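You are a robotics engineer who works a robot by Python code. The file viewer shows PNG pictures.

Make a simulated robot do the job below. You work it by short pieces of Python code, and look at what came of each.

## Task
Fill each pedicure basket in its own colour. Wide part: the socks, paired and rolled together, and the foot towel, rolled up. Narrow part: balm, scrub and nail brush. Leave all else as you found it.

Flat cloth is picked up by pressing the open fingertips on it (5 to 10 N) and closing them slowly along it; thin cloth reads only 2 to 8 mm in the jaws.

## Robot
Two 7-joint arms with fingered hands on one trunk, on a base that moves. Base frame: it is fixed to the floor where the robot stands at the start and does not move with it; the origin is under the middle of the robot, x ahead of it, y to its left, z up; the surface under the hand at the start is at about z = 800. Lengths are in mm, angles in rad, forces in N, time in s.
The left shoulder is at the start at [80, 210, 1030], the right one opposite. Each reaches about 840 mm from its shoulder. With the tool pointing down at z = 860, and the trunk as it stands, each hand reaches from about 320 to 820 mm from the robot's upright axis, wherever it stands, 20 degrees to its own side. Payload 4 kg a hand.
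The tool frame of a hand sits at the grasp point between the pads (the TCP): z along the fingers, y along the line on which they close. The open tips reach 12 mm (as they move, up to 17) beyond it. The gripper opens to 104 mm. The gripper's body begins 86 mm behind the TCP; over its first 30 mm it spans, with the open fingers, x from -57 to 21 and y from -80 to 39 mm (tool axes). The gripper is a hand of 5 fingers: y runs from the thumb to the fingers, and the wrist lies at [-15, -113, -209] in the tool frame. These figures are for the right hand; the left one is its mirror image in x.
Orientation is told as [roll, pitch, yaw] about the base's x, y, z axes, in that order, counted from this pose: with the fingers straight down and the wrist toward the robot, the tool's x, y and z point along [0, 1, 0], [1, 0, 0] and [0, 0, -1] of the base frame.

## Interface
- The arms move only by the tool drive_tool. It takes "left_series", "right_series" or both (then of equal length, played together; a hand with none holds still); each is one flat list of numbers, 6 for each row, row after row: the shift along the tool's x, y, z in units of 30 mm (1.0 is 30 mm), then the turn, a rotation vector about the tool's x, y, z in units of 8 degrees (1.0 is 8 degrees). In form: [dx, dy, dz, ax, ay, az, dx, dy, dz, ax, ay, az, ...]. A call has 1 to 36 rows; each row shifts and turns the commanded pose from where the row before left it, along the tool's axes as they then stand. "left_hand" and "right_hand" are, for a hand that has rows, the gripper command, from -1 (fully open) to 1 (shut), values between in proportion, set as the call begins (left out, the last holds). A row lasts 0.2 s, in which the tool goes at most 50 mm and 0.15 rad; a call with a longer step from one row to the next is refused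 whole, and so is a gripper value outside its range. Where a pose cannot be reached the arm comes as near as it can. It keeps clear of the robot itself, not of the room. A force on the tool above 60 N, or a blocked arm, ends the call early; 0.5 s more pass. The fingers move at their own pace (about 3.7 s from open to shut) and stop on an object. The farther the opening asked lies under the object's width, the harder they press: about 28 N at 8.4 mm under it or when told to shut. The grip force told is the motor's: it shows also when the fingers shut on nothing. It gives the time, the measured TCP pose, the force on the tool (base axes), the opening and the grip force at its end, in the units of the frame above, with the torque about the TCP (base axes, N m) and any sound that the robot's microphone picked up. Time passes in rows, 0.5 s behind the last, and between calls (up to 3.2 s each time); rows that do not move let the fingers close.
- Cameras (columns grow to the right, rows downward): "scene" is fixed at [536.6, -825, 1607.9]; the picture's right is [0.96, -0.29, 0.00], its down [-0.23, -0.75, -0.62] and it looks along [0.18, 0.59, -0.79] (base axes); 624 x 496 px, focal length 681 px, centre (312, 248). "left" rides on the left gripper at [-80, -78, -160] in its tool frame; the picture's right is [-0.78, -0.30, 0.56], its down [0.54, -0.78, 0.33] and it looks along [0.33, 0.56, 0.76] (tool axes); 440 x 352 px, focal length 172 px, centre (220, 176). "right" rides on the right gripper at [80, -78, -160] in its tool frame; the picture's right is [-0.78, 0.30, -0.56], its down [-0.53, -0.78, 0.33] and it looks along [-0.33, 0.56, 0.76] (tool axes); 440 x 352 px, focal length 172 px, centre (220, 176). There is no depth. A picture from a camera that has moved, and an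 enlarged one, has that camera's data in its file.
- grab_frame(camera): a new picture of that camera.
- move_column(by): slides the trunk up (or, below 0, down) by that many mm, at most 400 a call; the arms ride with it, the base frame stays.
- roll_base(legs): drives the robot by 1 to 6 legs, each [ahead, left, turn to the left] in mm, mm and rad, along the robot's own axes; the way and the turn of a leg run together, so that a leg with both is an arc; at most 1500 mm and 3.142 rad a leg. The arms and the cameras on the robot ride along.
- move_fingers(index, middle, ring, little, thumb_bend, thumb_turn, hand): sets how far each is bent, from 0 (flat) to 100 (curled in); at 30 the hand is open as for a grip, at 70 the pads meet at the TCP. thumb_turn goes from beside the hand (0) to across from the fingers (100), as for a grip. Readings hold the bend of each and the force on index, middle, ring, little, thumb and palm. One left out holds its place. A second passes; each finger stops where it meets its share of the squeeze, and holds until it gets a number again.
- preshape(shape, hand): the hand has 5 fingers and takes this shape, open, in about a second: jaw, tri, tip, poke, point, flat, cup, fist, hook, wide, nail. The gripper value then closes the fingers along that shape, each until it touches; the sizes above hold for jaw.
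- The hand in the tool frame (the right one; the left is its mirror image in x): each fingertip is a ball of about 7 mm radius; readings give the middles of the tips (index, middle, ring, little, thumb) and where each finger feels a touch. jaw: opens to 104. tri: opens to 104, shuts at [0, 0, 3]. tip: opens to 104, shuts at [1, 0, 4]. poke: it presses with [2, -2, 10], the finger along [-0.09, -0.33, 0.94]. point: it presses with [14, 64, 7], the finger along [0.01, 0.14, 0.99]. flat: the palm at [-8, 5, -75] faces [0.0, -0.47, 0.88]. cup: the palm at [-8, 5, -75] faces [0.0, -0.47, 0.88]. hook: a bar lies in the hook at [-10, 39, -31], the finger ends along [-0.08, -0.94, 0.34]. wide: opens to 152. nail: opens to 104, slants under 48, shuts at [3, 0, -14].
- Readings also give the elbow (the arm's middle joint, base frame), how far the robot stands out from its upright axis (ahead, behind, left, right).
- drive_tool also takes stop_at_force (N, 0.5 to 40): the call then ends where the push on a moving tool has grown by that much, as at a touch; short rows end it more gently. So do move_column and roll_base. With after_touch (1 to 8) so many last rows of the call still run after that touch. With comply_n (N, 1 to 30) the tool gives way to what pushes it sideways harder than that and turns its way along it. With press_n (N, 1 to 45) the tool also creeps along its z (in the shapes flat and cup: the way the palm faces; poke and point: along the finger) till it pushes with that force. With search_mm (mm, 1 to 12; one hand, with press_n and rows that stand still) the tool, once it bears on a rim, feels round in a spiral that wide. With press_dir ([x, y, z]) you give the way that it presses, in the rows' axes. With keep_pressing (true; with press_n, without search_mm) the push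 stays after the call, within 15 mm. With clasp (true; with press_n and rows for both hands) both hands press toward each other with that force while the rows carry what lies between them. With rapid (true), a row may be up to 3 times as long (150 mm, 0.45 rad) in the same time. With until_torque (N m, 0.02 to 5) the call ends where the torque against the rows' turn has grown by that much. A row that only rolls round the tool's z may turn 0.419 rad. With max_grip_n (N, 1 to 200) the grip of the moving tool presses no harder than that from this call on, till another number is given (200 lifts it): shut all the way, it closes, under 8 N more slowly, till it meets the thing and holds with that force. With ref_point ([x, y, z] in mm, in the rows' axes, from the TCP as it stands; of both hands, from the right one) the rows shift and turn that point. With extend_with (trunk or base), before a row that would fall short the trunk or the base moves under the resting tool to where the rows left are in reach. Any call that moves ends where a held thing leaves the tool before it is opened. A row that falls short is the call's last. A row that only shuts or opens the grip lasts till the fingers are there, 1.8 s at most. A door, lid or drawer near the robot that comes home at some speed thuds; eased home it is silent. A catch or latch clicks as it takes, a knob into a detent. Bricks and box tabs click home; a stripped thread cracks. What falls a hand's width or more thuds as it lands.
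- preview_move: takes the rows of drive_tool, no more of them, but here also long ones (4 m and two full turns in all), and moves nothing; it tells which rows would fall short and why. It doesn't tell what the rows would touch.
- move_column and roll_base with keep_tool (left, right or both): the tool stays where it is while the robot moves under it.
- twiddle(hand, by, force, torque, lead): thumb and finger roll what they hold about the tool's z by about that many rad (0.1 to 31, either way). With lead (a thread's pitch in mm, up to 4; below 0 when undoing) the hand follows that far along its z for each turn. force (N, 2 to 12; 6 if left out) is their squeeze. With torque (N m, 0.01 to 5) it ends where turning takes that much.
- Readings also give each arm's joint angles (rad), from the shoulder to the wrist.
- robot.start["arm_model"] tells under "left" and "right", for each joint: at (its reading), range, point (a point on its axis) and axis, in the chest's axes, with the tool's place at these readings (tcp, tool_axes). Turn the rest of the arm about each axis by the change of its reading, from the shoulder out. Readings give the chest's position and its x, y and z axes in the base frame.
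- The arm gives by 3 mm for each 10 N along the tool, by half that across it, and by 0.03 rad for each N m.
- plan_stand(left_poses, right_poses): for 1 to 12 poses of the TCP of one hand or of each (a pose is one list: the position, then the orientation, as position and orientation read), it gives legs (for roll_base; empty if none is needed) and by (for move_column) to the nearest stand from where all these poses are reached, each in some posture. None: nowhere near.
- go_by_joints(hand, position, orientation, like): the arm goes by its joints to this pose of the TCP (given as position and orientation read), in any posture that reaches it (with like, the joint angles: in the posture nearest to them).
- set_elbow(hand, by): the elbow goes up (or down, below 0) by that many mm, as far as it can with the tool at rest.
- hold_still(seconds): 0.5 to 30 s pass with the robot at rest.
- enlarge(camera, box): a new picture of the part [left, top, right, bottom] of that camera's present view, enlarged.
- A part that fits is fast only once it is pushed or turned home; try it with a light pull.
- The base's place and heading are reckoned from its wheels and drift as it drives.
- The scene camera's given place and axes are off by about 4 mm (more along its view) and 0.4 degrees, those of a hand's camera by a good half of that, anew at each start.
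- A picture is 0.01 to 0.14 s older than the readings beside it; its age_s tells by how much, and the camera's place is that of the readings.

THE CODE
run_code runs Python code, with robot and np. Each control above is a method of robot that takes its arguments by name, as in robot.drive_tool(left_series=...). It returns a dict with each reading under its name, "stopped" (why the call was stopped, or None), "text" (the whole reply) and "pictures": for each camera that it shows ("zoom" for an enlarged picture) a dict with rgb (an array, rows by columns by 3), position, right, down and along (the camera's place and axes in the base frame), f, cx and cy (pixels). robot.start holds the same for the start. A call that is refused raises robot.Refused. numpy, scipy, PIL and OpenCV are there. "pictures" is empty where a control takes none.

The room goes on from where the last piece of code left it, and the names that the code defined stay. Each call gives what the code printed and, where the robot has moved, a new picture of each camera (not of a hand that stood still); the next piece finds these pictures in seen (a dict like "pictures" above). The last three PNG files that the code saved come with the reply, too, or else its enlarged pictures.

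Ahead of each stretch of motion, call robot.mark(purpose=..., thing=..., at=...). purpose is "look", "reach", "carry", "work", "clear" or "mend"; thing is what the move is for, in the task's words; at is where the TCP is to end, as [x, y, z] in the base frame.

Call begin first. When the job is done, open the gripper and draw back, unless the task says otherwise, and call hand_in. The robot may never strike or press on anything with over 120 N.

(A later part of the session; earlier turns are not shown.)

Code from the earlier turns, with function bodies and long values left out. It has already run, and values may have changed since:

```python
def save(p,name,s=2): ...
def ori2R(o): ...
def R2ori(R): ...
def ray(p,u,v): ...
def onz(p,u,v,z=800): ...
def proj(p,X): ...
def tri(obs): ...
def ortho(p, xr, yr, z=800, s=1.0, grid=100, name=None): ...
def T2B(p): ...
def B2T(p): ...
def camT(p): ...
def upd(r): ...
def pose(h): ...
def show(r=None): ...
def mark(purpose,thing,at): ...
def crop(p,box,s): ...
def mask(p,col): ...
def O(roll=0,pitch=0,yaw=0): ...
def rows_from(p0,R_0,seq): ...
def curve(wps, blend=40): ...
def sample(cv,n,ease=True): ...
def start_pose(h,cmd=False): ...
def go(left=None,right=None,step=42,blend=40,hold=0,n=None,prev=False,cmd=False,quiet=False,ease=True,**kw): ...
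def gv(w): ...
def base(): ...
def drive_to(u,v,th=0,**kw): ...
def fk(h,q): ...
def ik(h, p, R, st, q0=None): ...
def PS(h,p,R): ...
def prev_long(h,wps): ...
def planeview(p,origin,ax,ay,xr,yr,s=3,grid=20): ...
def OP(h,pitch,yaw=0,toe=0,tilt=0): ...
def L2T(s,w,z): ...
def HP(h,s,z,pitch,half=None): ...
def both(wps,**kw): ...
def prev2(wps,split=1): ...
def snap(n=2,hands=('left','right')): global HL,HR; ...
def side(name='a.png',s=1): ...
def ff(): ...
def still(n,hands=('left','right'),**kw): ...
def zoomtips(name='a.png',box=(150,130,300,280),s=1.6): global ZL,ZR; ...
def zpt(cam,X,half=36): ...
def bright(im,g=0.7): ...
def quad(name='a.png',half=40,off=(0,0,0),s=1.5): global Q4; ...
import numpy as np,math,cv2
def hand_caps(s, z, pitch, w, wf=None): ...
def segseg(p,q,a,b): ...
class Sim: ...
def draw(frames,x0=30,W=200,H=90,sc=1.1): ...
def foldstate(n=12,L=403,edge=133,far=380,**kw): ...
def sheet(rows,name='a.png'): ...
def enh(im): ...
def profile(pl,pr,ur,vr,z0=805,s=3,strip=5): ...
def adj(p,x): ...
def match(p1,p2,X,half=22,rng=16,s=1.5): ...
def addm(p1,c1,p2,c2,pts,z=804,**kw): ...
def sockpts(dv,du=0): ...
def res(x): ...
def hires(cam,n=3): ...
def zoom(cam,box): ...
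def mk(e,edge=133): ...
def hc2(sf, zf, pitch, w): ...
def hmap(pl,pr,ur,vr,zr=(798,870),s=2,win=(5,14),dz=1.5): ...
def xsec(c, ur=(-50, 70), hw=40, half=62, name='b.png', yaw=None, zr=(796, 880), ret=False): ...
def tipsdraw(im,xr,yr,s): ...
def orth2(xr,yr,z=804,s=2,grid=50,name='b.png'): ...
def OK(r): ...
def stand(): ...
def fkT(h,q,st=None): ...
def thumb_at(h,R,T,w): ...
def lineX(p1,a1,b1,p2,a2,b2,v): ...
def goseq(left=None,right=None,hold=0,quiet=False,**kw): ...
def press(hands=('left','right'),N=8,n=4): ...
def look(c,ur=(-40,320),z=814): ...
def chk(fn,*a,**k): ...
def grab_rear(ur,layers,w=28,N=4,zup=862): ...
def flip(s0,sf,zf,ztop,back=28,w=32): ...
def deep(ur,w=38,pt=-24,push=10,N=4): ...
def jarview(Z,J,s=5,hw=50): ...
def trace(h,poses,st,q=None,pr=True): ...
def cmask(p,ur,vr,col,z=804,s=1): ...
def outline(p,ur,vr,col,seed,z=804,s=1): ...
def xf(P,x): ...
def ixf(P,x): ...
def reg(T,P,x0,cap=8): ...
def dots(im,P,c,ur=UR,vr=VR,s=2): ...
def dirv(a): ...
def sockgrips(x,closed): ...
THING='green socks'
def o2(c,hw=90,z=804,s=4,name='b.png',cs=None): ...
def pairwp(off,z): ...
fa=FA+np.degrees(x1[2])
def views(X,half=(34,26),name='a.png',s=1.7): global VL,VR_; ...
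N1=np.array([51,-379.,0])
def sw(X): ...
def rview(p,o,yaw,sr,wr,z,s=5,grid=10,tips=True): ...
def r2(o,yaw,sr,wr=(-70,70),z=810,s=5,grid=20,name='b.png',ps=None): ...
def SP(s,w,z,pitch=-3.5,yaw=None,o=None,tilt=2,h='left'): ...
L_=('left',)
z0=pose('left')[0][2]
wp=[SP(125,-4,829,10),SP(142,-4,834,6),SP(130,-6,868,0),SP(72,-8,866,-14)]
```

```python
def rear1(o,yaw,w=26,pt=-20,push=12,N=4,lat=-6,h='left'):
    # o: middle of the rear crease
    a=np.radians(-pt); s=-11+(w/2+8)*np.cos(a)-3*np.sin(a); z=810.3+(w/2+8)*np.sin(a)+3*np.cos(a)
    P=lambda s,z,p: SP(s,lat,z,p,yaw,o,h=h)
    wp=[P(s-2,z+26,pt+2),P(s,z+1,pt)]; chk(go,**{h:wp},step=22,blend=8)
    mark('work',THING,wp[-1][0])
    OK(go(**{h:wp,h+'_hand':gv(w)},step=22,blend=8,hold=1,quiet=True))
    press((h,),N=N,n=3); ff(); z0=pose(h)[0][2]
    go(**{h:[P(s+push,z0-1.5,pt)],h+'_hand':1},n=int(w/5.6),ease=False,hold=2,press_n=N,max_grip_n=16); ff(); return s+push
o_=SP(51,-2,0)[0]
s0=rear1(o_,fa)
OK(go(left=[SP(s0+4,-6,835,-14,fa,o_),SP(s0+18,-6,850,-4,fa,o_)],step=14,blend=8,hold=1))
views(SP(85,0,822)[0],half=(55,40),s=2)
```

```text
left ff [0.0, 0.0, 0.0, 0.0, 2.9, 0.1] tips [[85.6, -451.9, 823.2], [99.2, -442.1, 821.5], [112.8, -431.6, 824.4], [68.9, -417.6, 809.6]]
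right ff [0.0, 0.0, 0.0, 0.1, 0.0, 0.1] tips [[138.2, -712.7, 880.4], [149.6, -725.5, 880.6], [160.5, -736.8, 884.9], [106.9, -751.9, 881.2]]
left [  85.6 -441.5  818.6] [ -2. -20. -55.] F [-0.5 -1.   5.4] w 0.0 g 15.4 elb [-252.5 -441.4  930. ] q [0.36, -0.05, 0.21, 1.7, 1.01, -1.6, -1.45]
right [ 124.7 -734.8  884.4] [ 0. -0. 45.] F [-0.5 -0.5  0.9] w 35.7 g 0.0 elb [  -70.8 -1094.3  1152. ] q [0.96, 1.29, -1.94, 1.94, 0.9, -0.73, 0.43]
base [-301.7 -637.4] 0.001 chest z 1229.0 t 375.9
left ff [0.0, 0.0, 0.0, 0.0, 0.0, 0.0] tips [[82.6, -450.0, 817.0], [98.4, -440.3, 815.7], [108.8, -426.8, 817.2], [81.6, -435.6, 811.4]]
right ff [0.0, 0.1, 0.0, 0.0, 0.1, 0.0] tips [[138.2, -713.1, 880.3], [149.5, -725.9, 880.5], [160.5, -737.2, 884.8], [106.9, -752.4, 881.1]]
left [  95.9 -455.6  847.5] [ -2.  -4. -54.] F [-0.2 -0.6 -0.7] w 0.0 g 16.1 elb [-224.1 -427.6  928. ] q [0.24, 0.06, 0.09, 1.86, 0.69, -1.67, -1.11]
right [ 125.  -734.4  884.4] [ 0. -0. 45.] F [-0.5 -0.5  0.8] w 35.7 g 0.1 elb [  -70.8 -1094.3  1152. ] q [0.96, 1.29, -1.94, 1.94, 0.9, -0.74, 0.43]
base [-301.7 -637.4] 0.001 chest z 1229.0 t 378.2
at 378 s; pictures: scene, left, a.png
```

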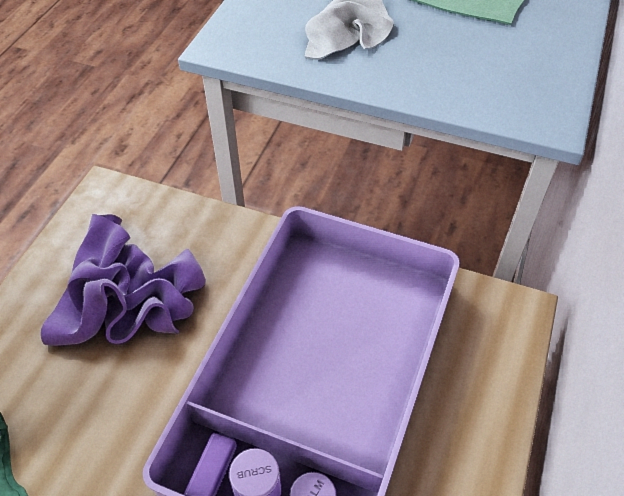

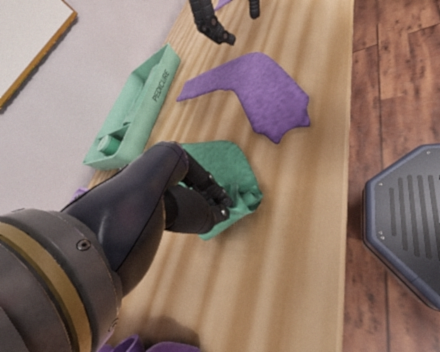

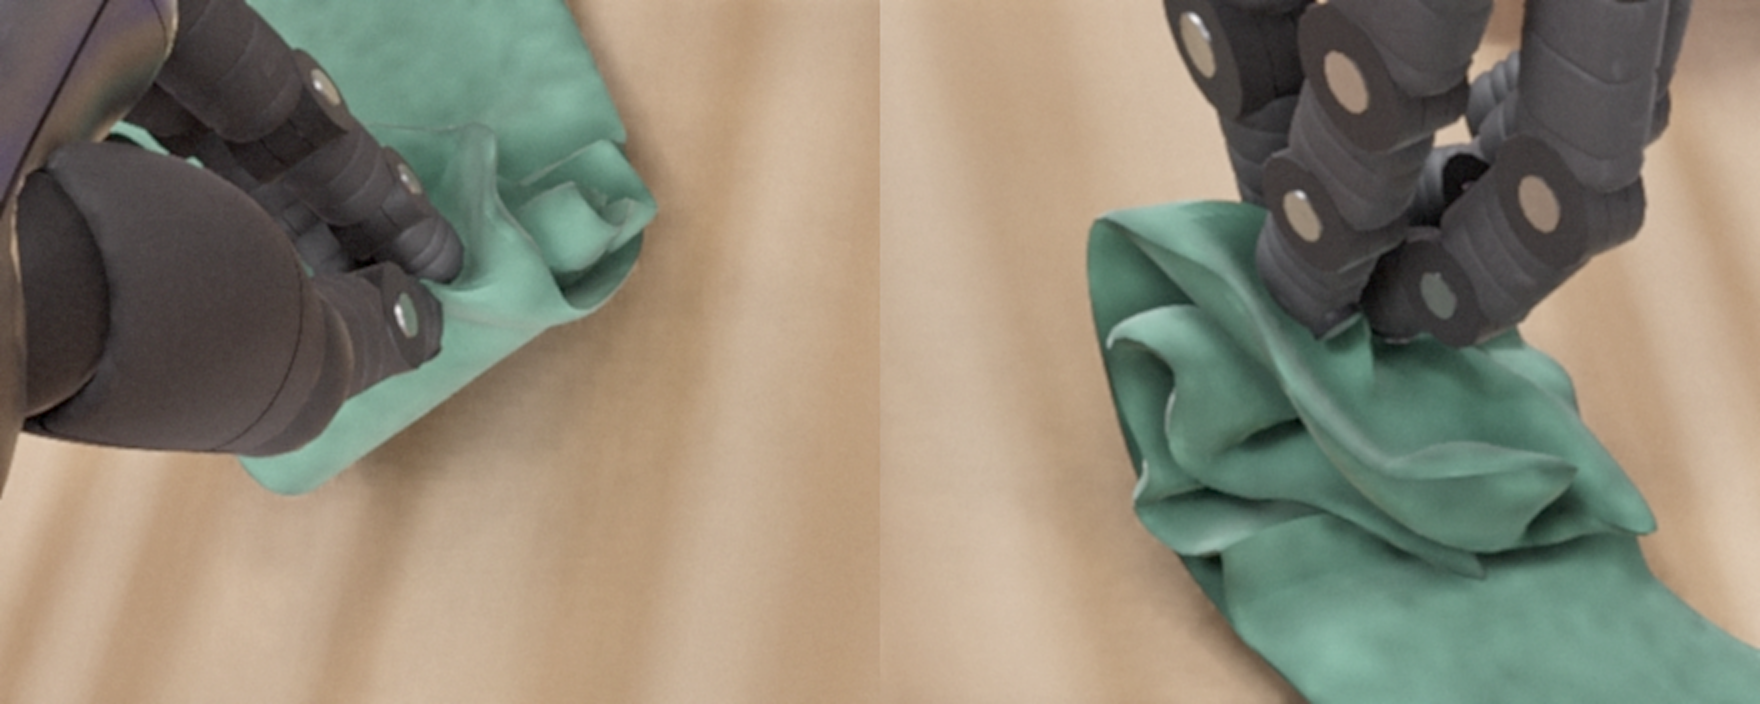

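```python
def FP(s,w,z,pitch,dy): 
    p,_=SP(s,w,z); return p,OP('left',pitch,fa+dy,0,2)
wp=[FP(116,-8,868,6,1),FP(142,-8,864,18,4),FP(163,-7,847,26,8),FP(168,-6,834,27,9)]
chk(go,left=wp,step=16,blend=12)
mark('work',THING,wp[-1][0])
OK(go(left=wp,step=16,blend=12,hold=1))
views(SP(145,0,818)[0],half=(50,40),s=2); snap(3); r2(N1,fa,(70,230),z=812)
```

```text
left [ 143.7 -519.1  834.4] [ -2.  27. -45.] F [-2.8 -0.2  0.1] w 0.0 g 16.1 elb [-111.5 -429.7  949. ] q [-0.07, 0.44, -0.16, 1.49, 0.2, -1.79, -0.49]
right [ 125.  -734.7  884.4] [ 0. -0. 45.] F [-0.6 -0.4  0.8] w 35.7 g 0.0 elb [  -70.8 -1094.3  1152. ] q [0.96, 1.29, -1.94, 1.94, 0.9, -0.74, 0.43]
base [-301.7 -637.4] 0.001 chest z 1229.0 t 381.3
at 381 s; pictures: scene, left, a.png, b.png
```

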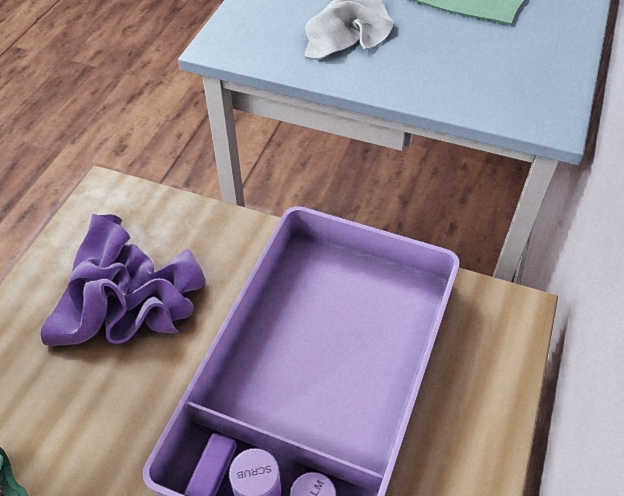

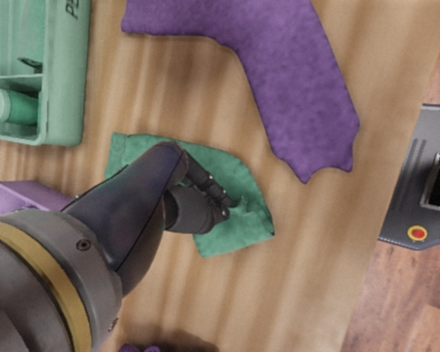

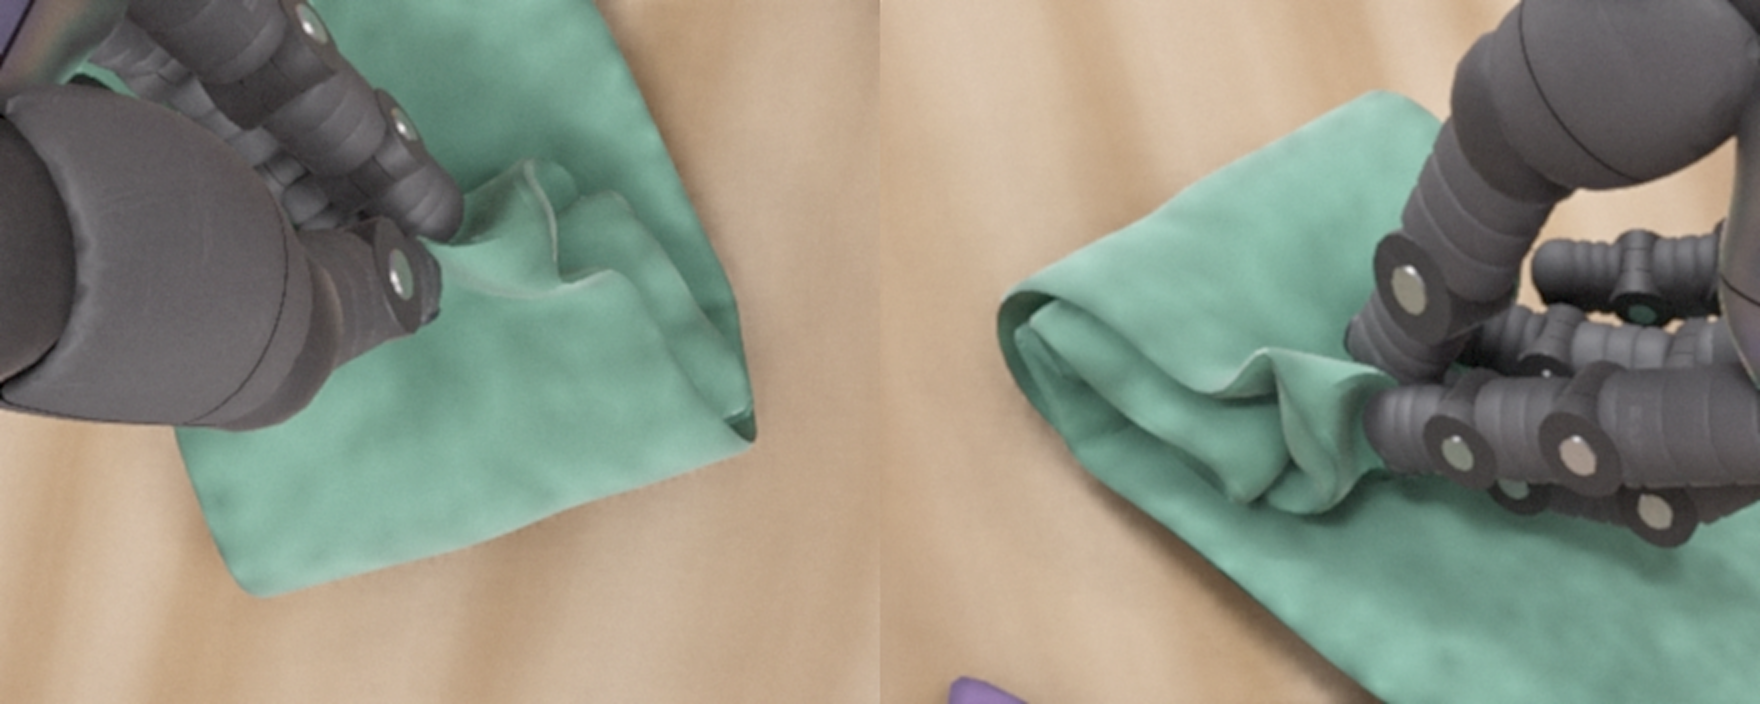

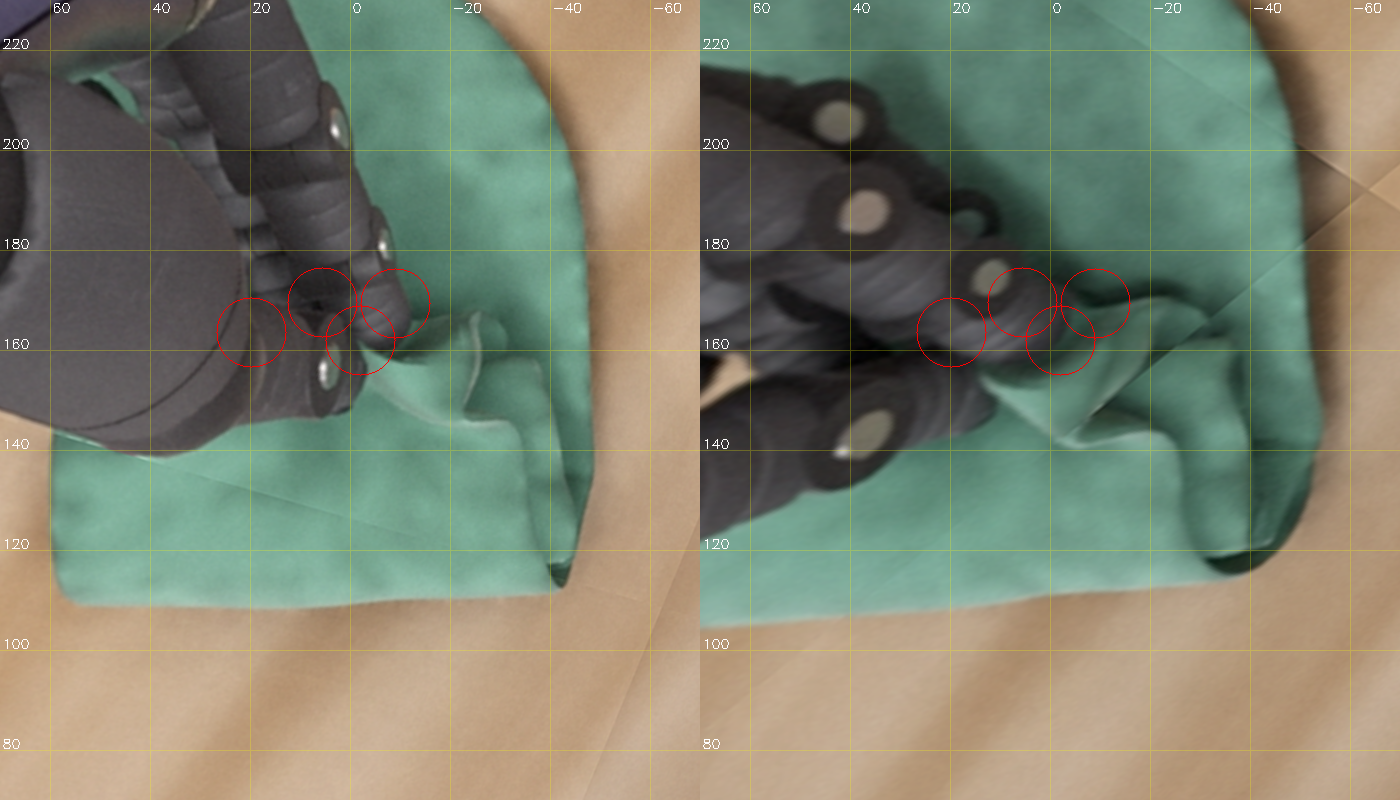

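```python
OK(go(left=[FP(171,-6,834,26,9)],n=1,hold=3,left_hand=gv(22),quiet=True))
wp=[FP(180,-6,852,18,8),FP(160,-6,874,2,5),FP(126,-6,868,-16,3)]
chk(go,left=wp,step=22,blend=12)
OK(go(left=wp,step=22,blend=12,hold=1,left_hand=gv(38)))
snap(3); r2(N1,fa,(70,230),z=814); views(SP(140,0,814)[0],half=(55,40),s=2)
```

```text
left [ 118.9 -485.2  868. ] [ -2. -16. -51.] F [-1.1  0.7 -0.4] w 37.0 g 0.1 elb [-234.5 -430.4  929. ] q [0.21, 0.02, 0.12, 1.86, 0.86, -1.52, -1.1]
right [ 125.  -734.4  884.4] [ 0. -0. 45.] F [-0.6 -0.4  0.9] w 35.7 g 0.0 elb [  -70.8 -1094.3  1152. ] q [0.96, 1.29, -1.94, 1.94, 0.9, -0.73, 0.43]
base [-301.7 -637.4] 0.001 chest z 1229.0 t 385.3
at 385 s; pictures: scene, left, b.png, a.png
```

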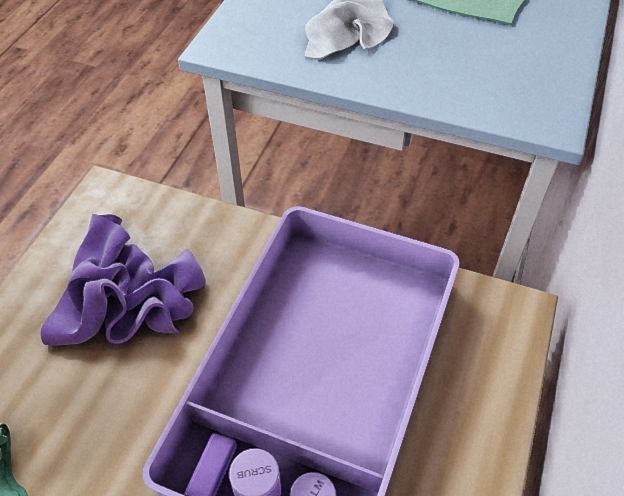

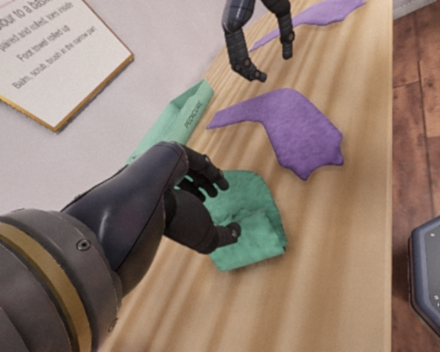

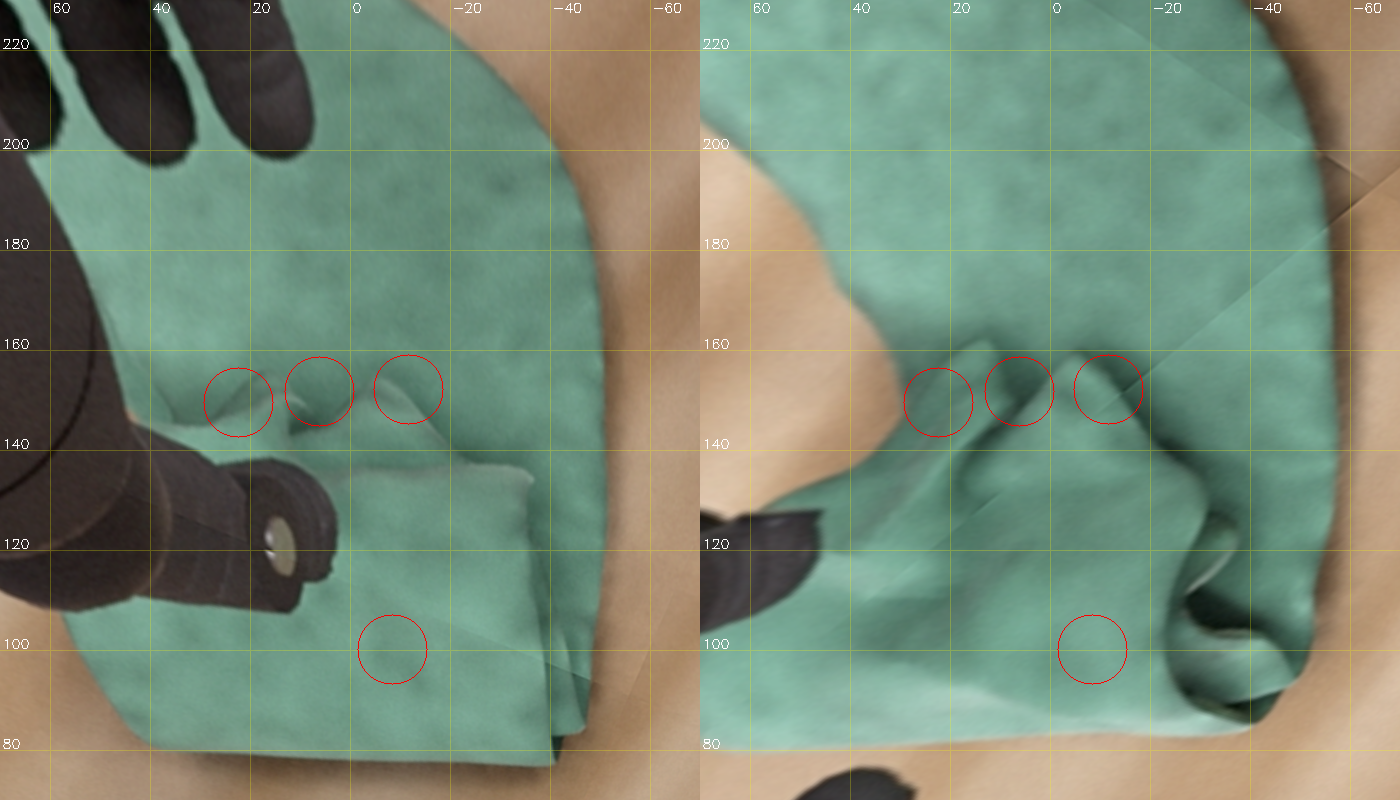

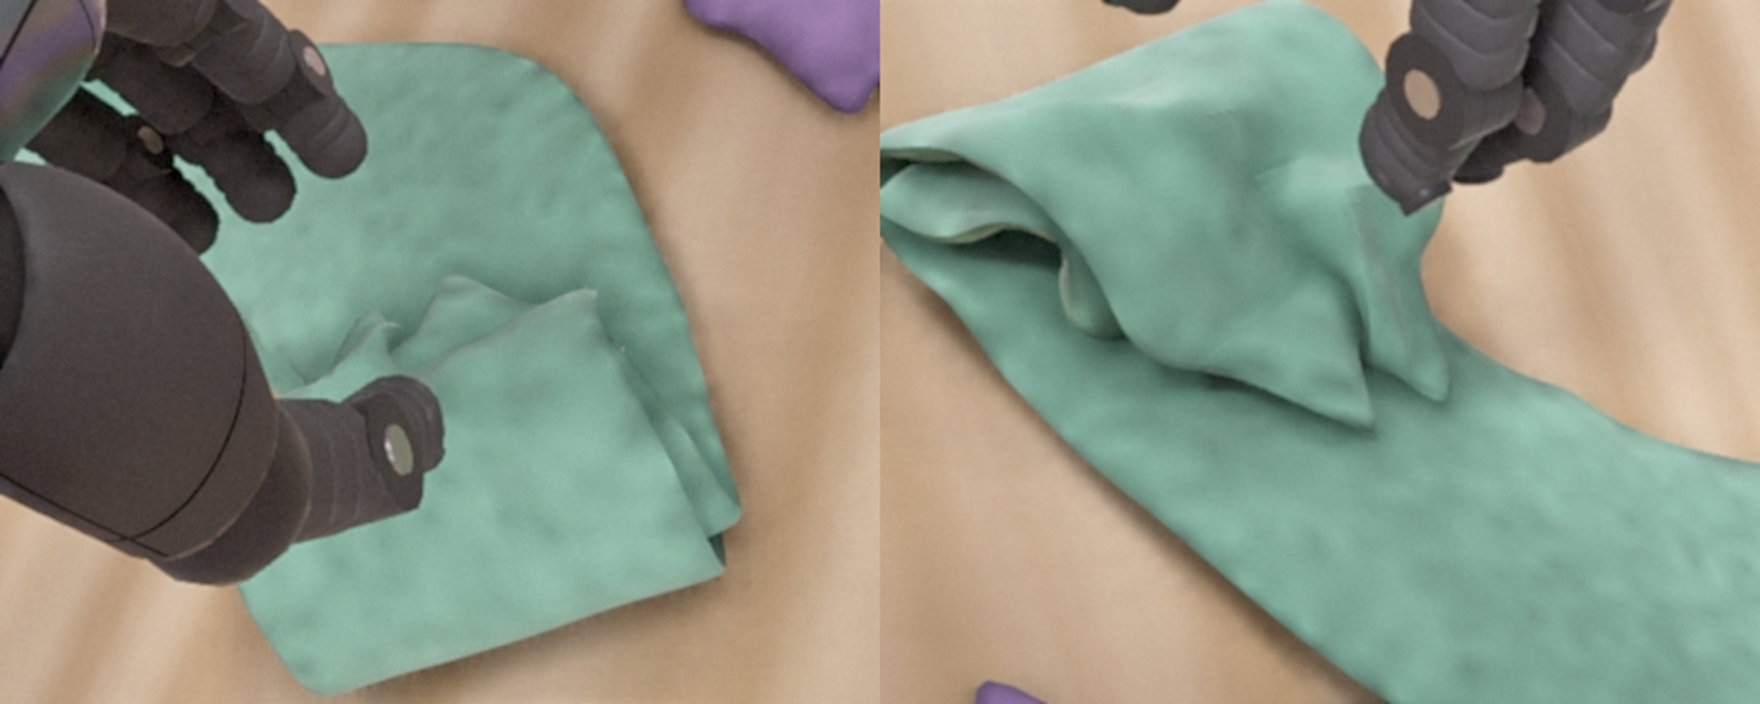

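```python
o_=SP(80,-2,0)[0]
s0=rear1(o_,fa+2,w=38,pt=-20,push=15)
OK(go(left=[SP(s0+4,-6,840,-14,fa+2,o_),SP(s0+24,-6,866,-4,fa+4,o_)],step=16,blend=8,hold=1))
views(SP(120,0,830)[0],half=(60,48),s=2)
```

```text
left ff [0.0, 0.0, 0.1, 0.0, 4.4, 0.0] tips [[110.3, -483.5, 826.7], [124.8, -473.0, 826.6], [136.6, -461.9, 829.8], [85.2, -440.8, 810.2]]
right ff [0.0, 0.1, 0.1, 0.0, 0.0, 0.0] tips [[138.2, -712.7, 880.4], [149.6, -725.5, 880.6], [160.5, -736.8, 884.9], [106.9, -751.9, 881.2]]
left [ 108.8 -472.1  819.8] [ -2. -20. -52.] F [-2.9 -0.9  3.4] w 0.0 g 16.5 elb [-255.5 -437.4  931. ] q [0.26, -0.05, 0.16, 1.71, 0.99, -1.45, -1.35]
right [ 124.8 -734.5  884.4] [ 0. -0. 45.] F [-0.5  0.   0.8] w 35.7 g 0.0 elb [  -70.8 -1094.4  1152. ] q [0.96, 1.29, -1.94, 1.94, 0.9, -0.73, 0.43]
base [-301.7 -637.4] 0.001 chest z 1229.0 t 390.9
left ff [0.1, 0.0, 0.0, 0.1, 0.0, 0.1] tips [[108.3, -481.7, 817.2], [121.1, -470.4, 816.9], [132.1, -456.7, 819.0], [102.0, -464.3, 812.1]]
right ff [0.0, 0.0, 0.1, 0.0, 0.0, 0.0] tips [[138.2, -712.8, 880.3], [149.5, -725.7, 880.5], [160.5, -736.9, 884.8], [106.9, -752.1, 881.1]]
left [ 124.4 -489.6  864.7] [ -2.  -4. -51.] F [-0.3 -1.4 -0.3] w 0.0 g 16.2 elb [-204.3 -424.1  929. ] q [0.13, 0.12, 0.04, 1.85, 0.62, -1.6, -0.91]
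right [ 124.9 -734.5  884.5] [ 0. -0. 45.] F [-0.6  0.1  0.8] w 35.7 g 0.1 elb [  -70.8 -1094.4  1152. ] q [0.96, 1.29, -1.94, 1.94, 0.9, -0.74, 0.43]
base [-301.7 -637.4] 0.001 chest z 1229.0 t 393.2
at 393 s; pictures: scene, left, a.png
```

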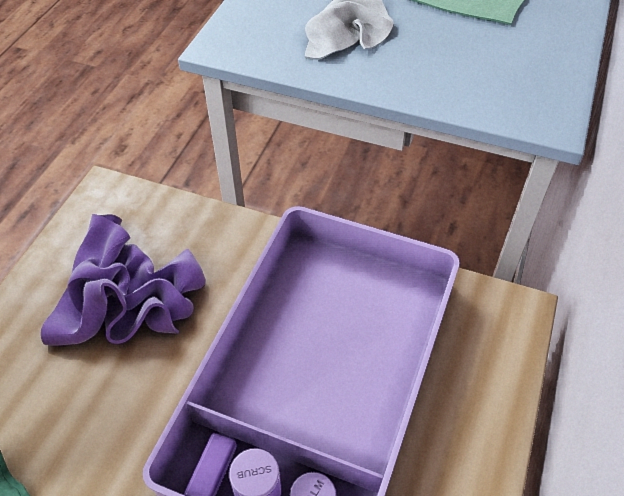

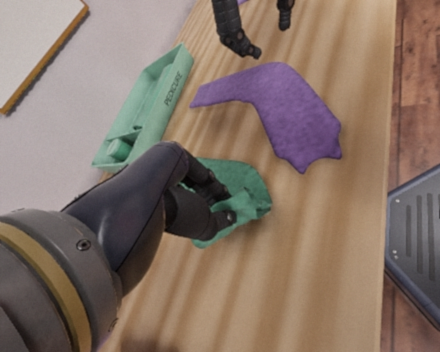

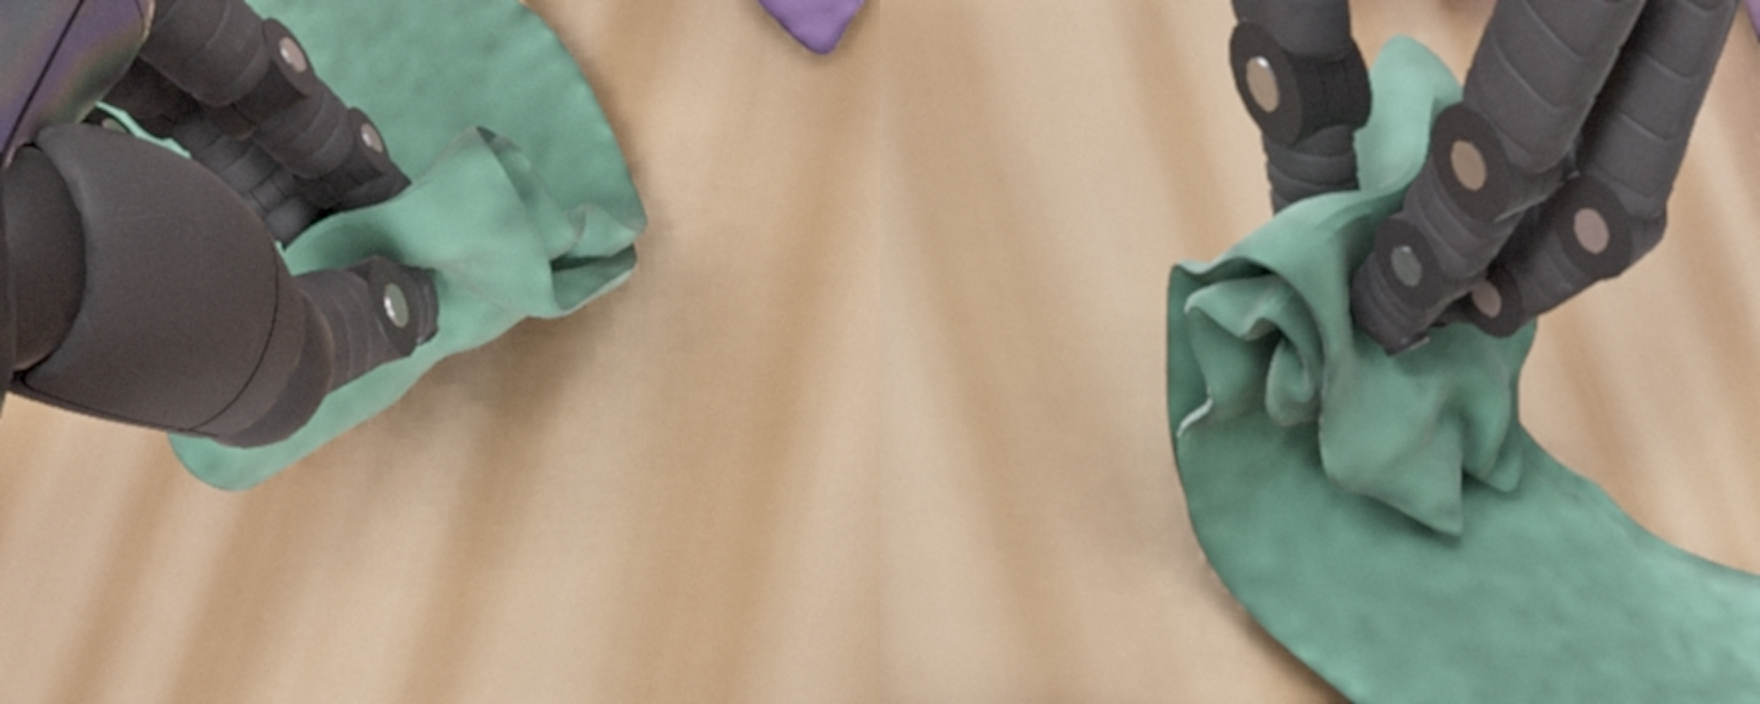

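```python
def WP(u,v,z,pitch,yaw,h='left'): return np.array([u,v,z],float),OP(h,pitch,yaw,0,2)
wp=[WP(138,-510,873,8,-47),WP(158,-529,870,20,-39),WP(180,-541,852,31,-31),WP(189,-544,836,34,-28)]
chk(go,left=wp,step=16,blend=12)
mark('work',THING,wp[-1][0])
OK(go(left=wp,step=16,blend=12,hold=1))
views(np.array([170,-530,820.]),half=(55,46),s=2); snap(3); o2((175,-520),z=814)
```

```text
left [ 189.5 -544.3  835.7] [ -2.  34. -28.] F [-3.1 -0.1 -0.2] w 0.0 g 15.9 elb [ -56.6 -449.8  979. ] q [-0.16, 0.65, -0.14, 1.18, 0.12, -1.77, -0.16]
right [ 125.  -734.7  884.4] [ 0. -0. 45.] F [-0.6  0.1  0.8] w 35.7 g 0.0 elb [  -70.8 -1094.4  1152. ] q [0.96, 1.29, -1.94, 1.94, 0.9, -0.74, 0.43]
base [-301.7 -637.4] 0.001 chest z 1229.0 t 397.4
at 397 s; pictures: scene, left, a.png, b.png
```

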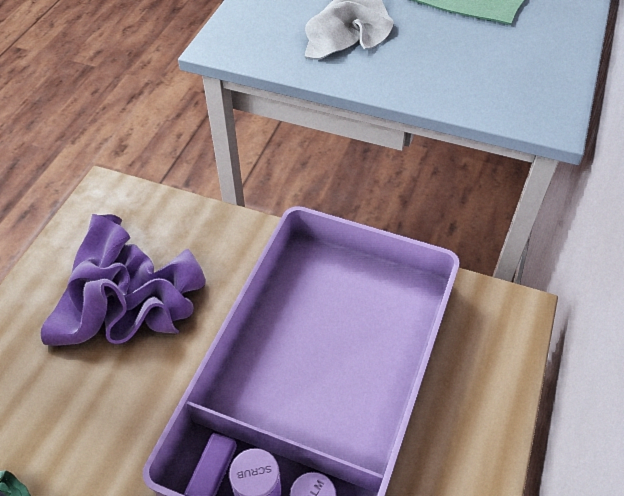

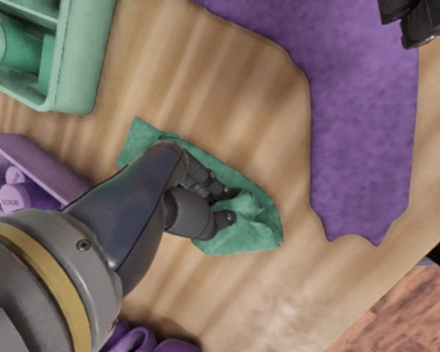

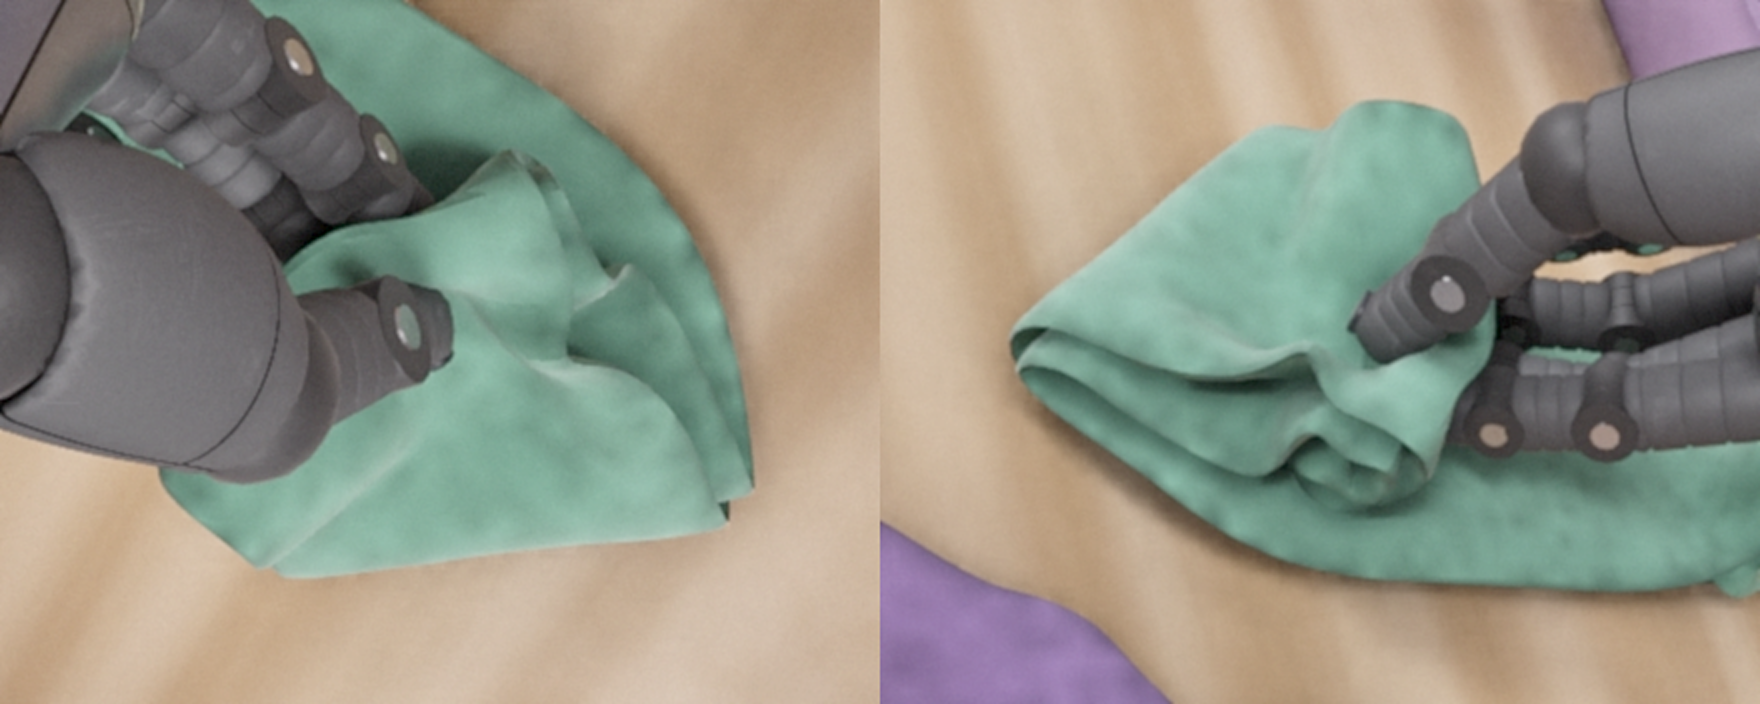

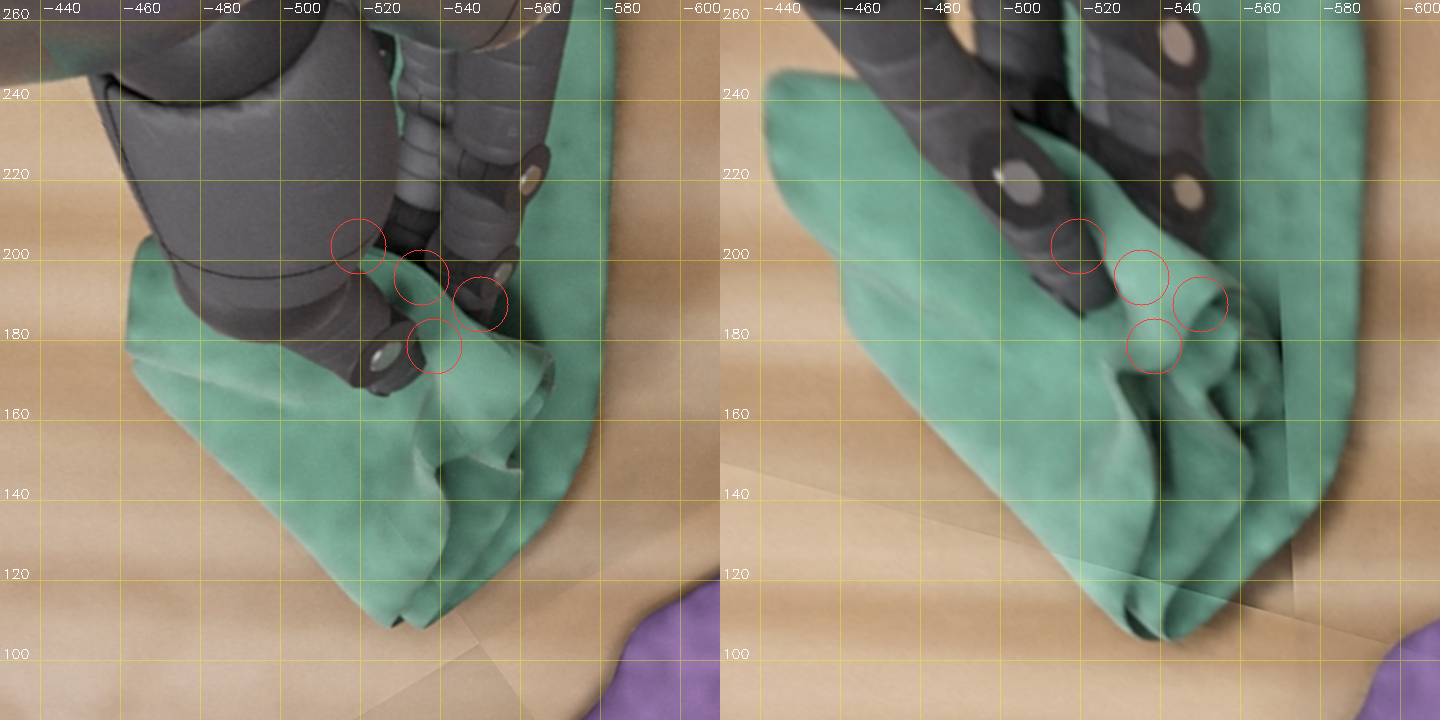

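```python
views(np.array([180,-548,815.]),half=(30,26),s=2)
```

```text
at 397 s; pictures: a.png
```

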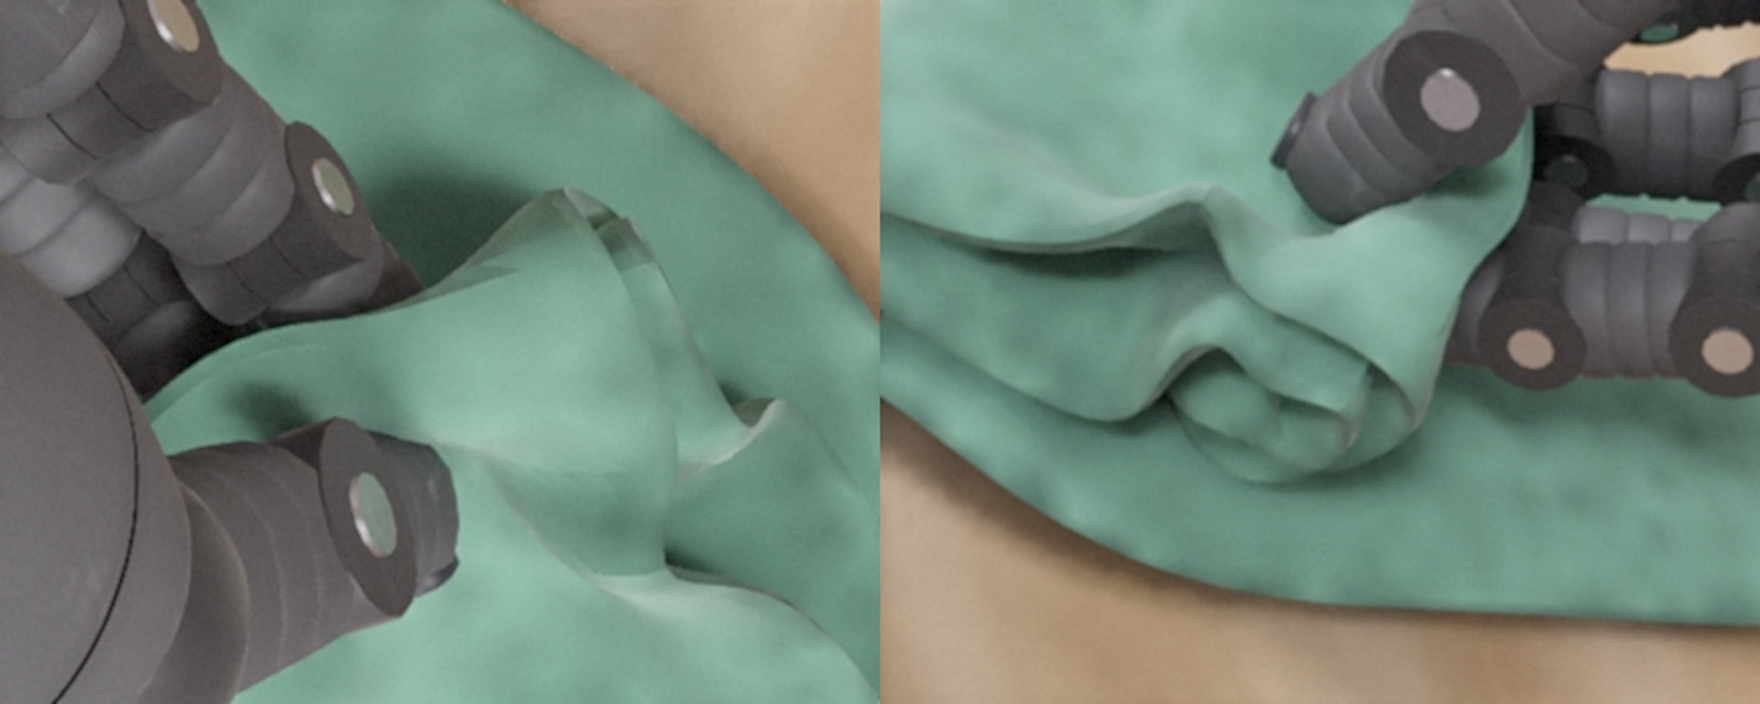

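```python
OK(go(left=[WP(193,-546,830,33,-27)],n=1,hold=1,quiet=True))
OK(go(left=[WP(195,-547,831,32,-27)],n=1,hold=3,left_hand=gv(24),quiet=True))
wp=[WP(226,-560,842,26,-26),WP(222,-556,882,10,-28),WP(165,-520,888,-16,-38)]
chk(go,left=wp,step=24,blend=14)
OK(go(left=wp,step=24,blend=14,hold=1,left_hand=gv(44)))
views(np.array([170,-530,815.]),half=(55,46),s=2); snap(3); o2((175,-520),z=814)
```

```text
left [ 164.9 -519.4  887.9] [ -2. -16. -38.] F [-0.1 -1.6 -0.8] w 42.9 g 0.0 elb [-225.3 -426.   928. ] q [0.06, 0.05, 0.04, 1.89, 0.64, -1.27, -0.73]
right [ 125.  -734.6  884.4] [ 0. -0. 45.] F [-0.4 -0.2  1. ] w 35.7 g 0.0 elb [  -70.8 -1094.4  1152. ] q [0.96, 1.29, -1.94, 1.94, 0.9, -0.73, 0.43]
base [-301.7 -637.4] 0.001 chest z 1229.0 t 402.5
at 403 s; pictures: scene, left, a.png, b.png
```

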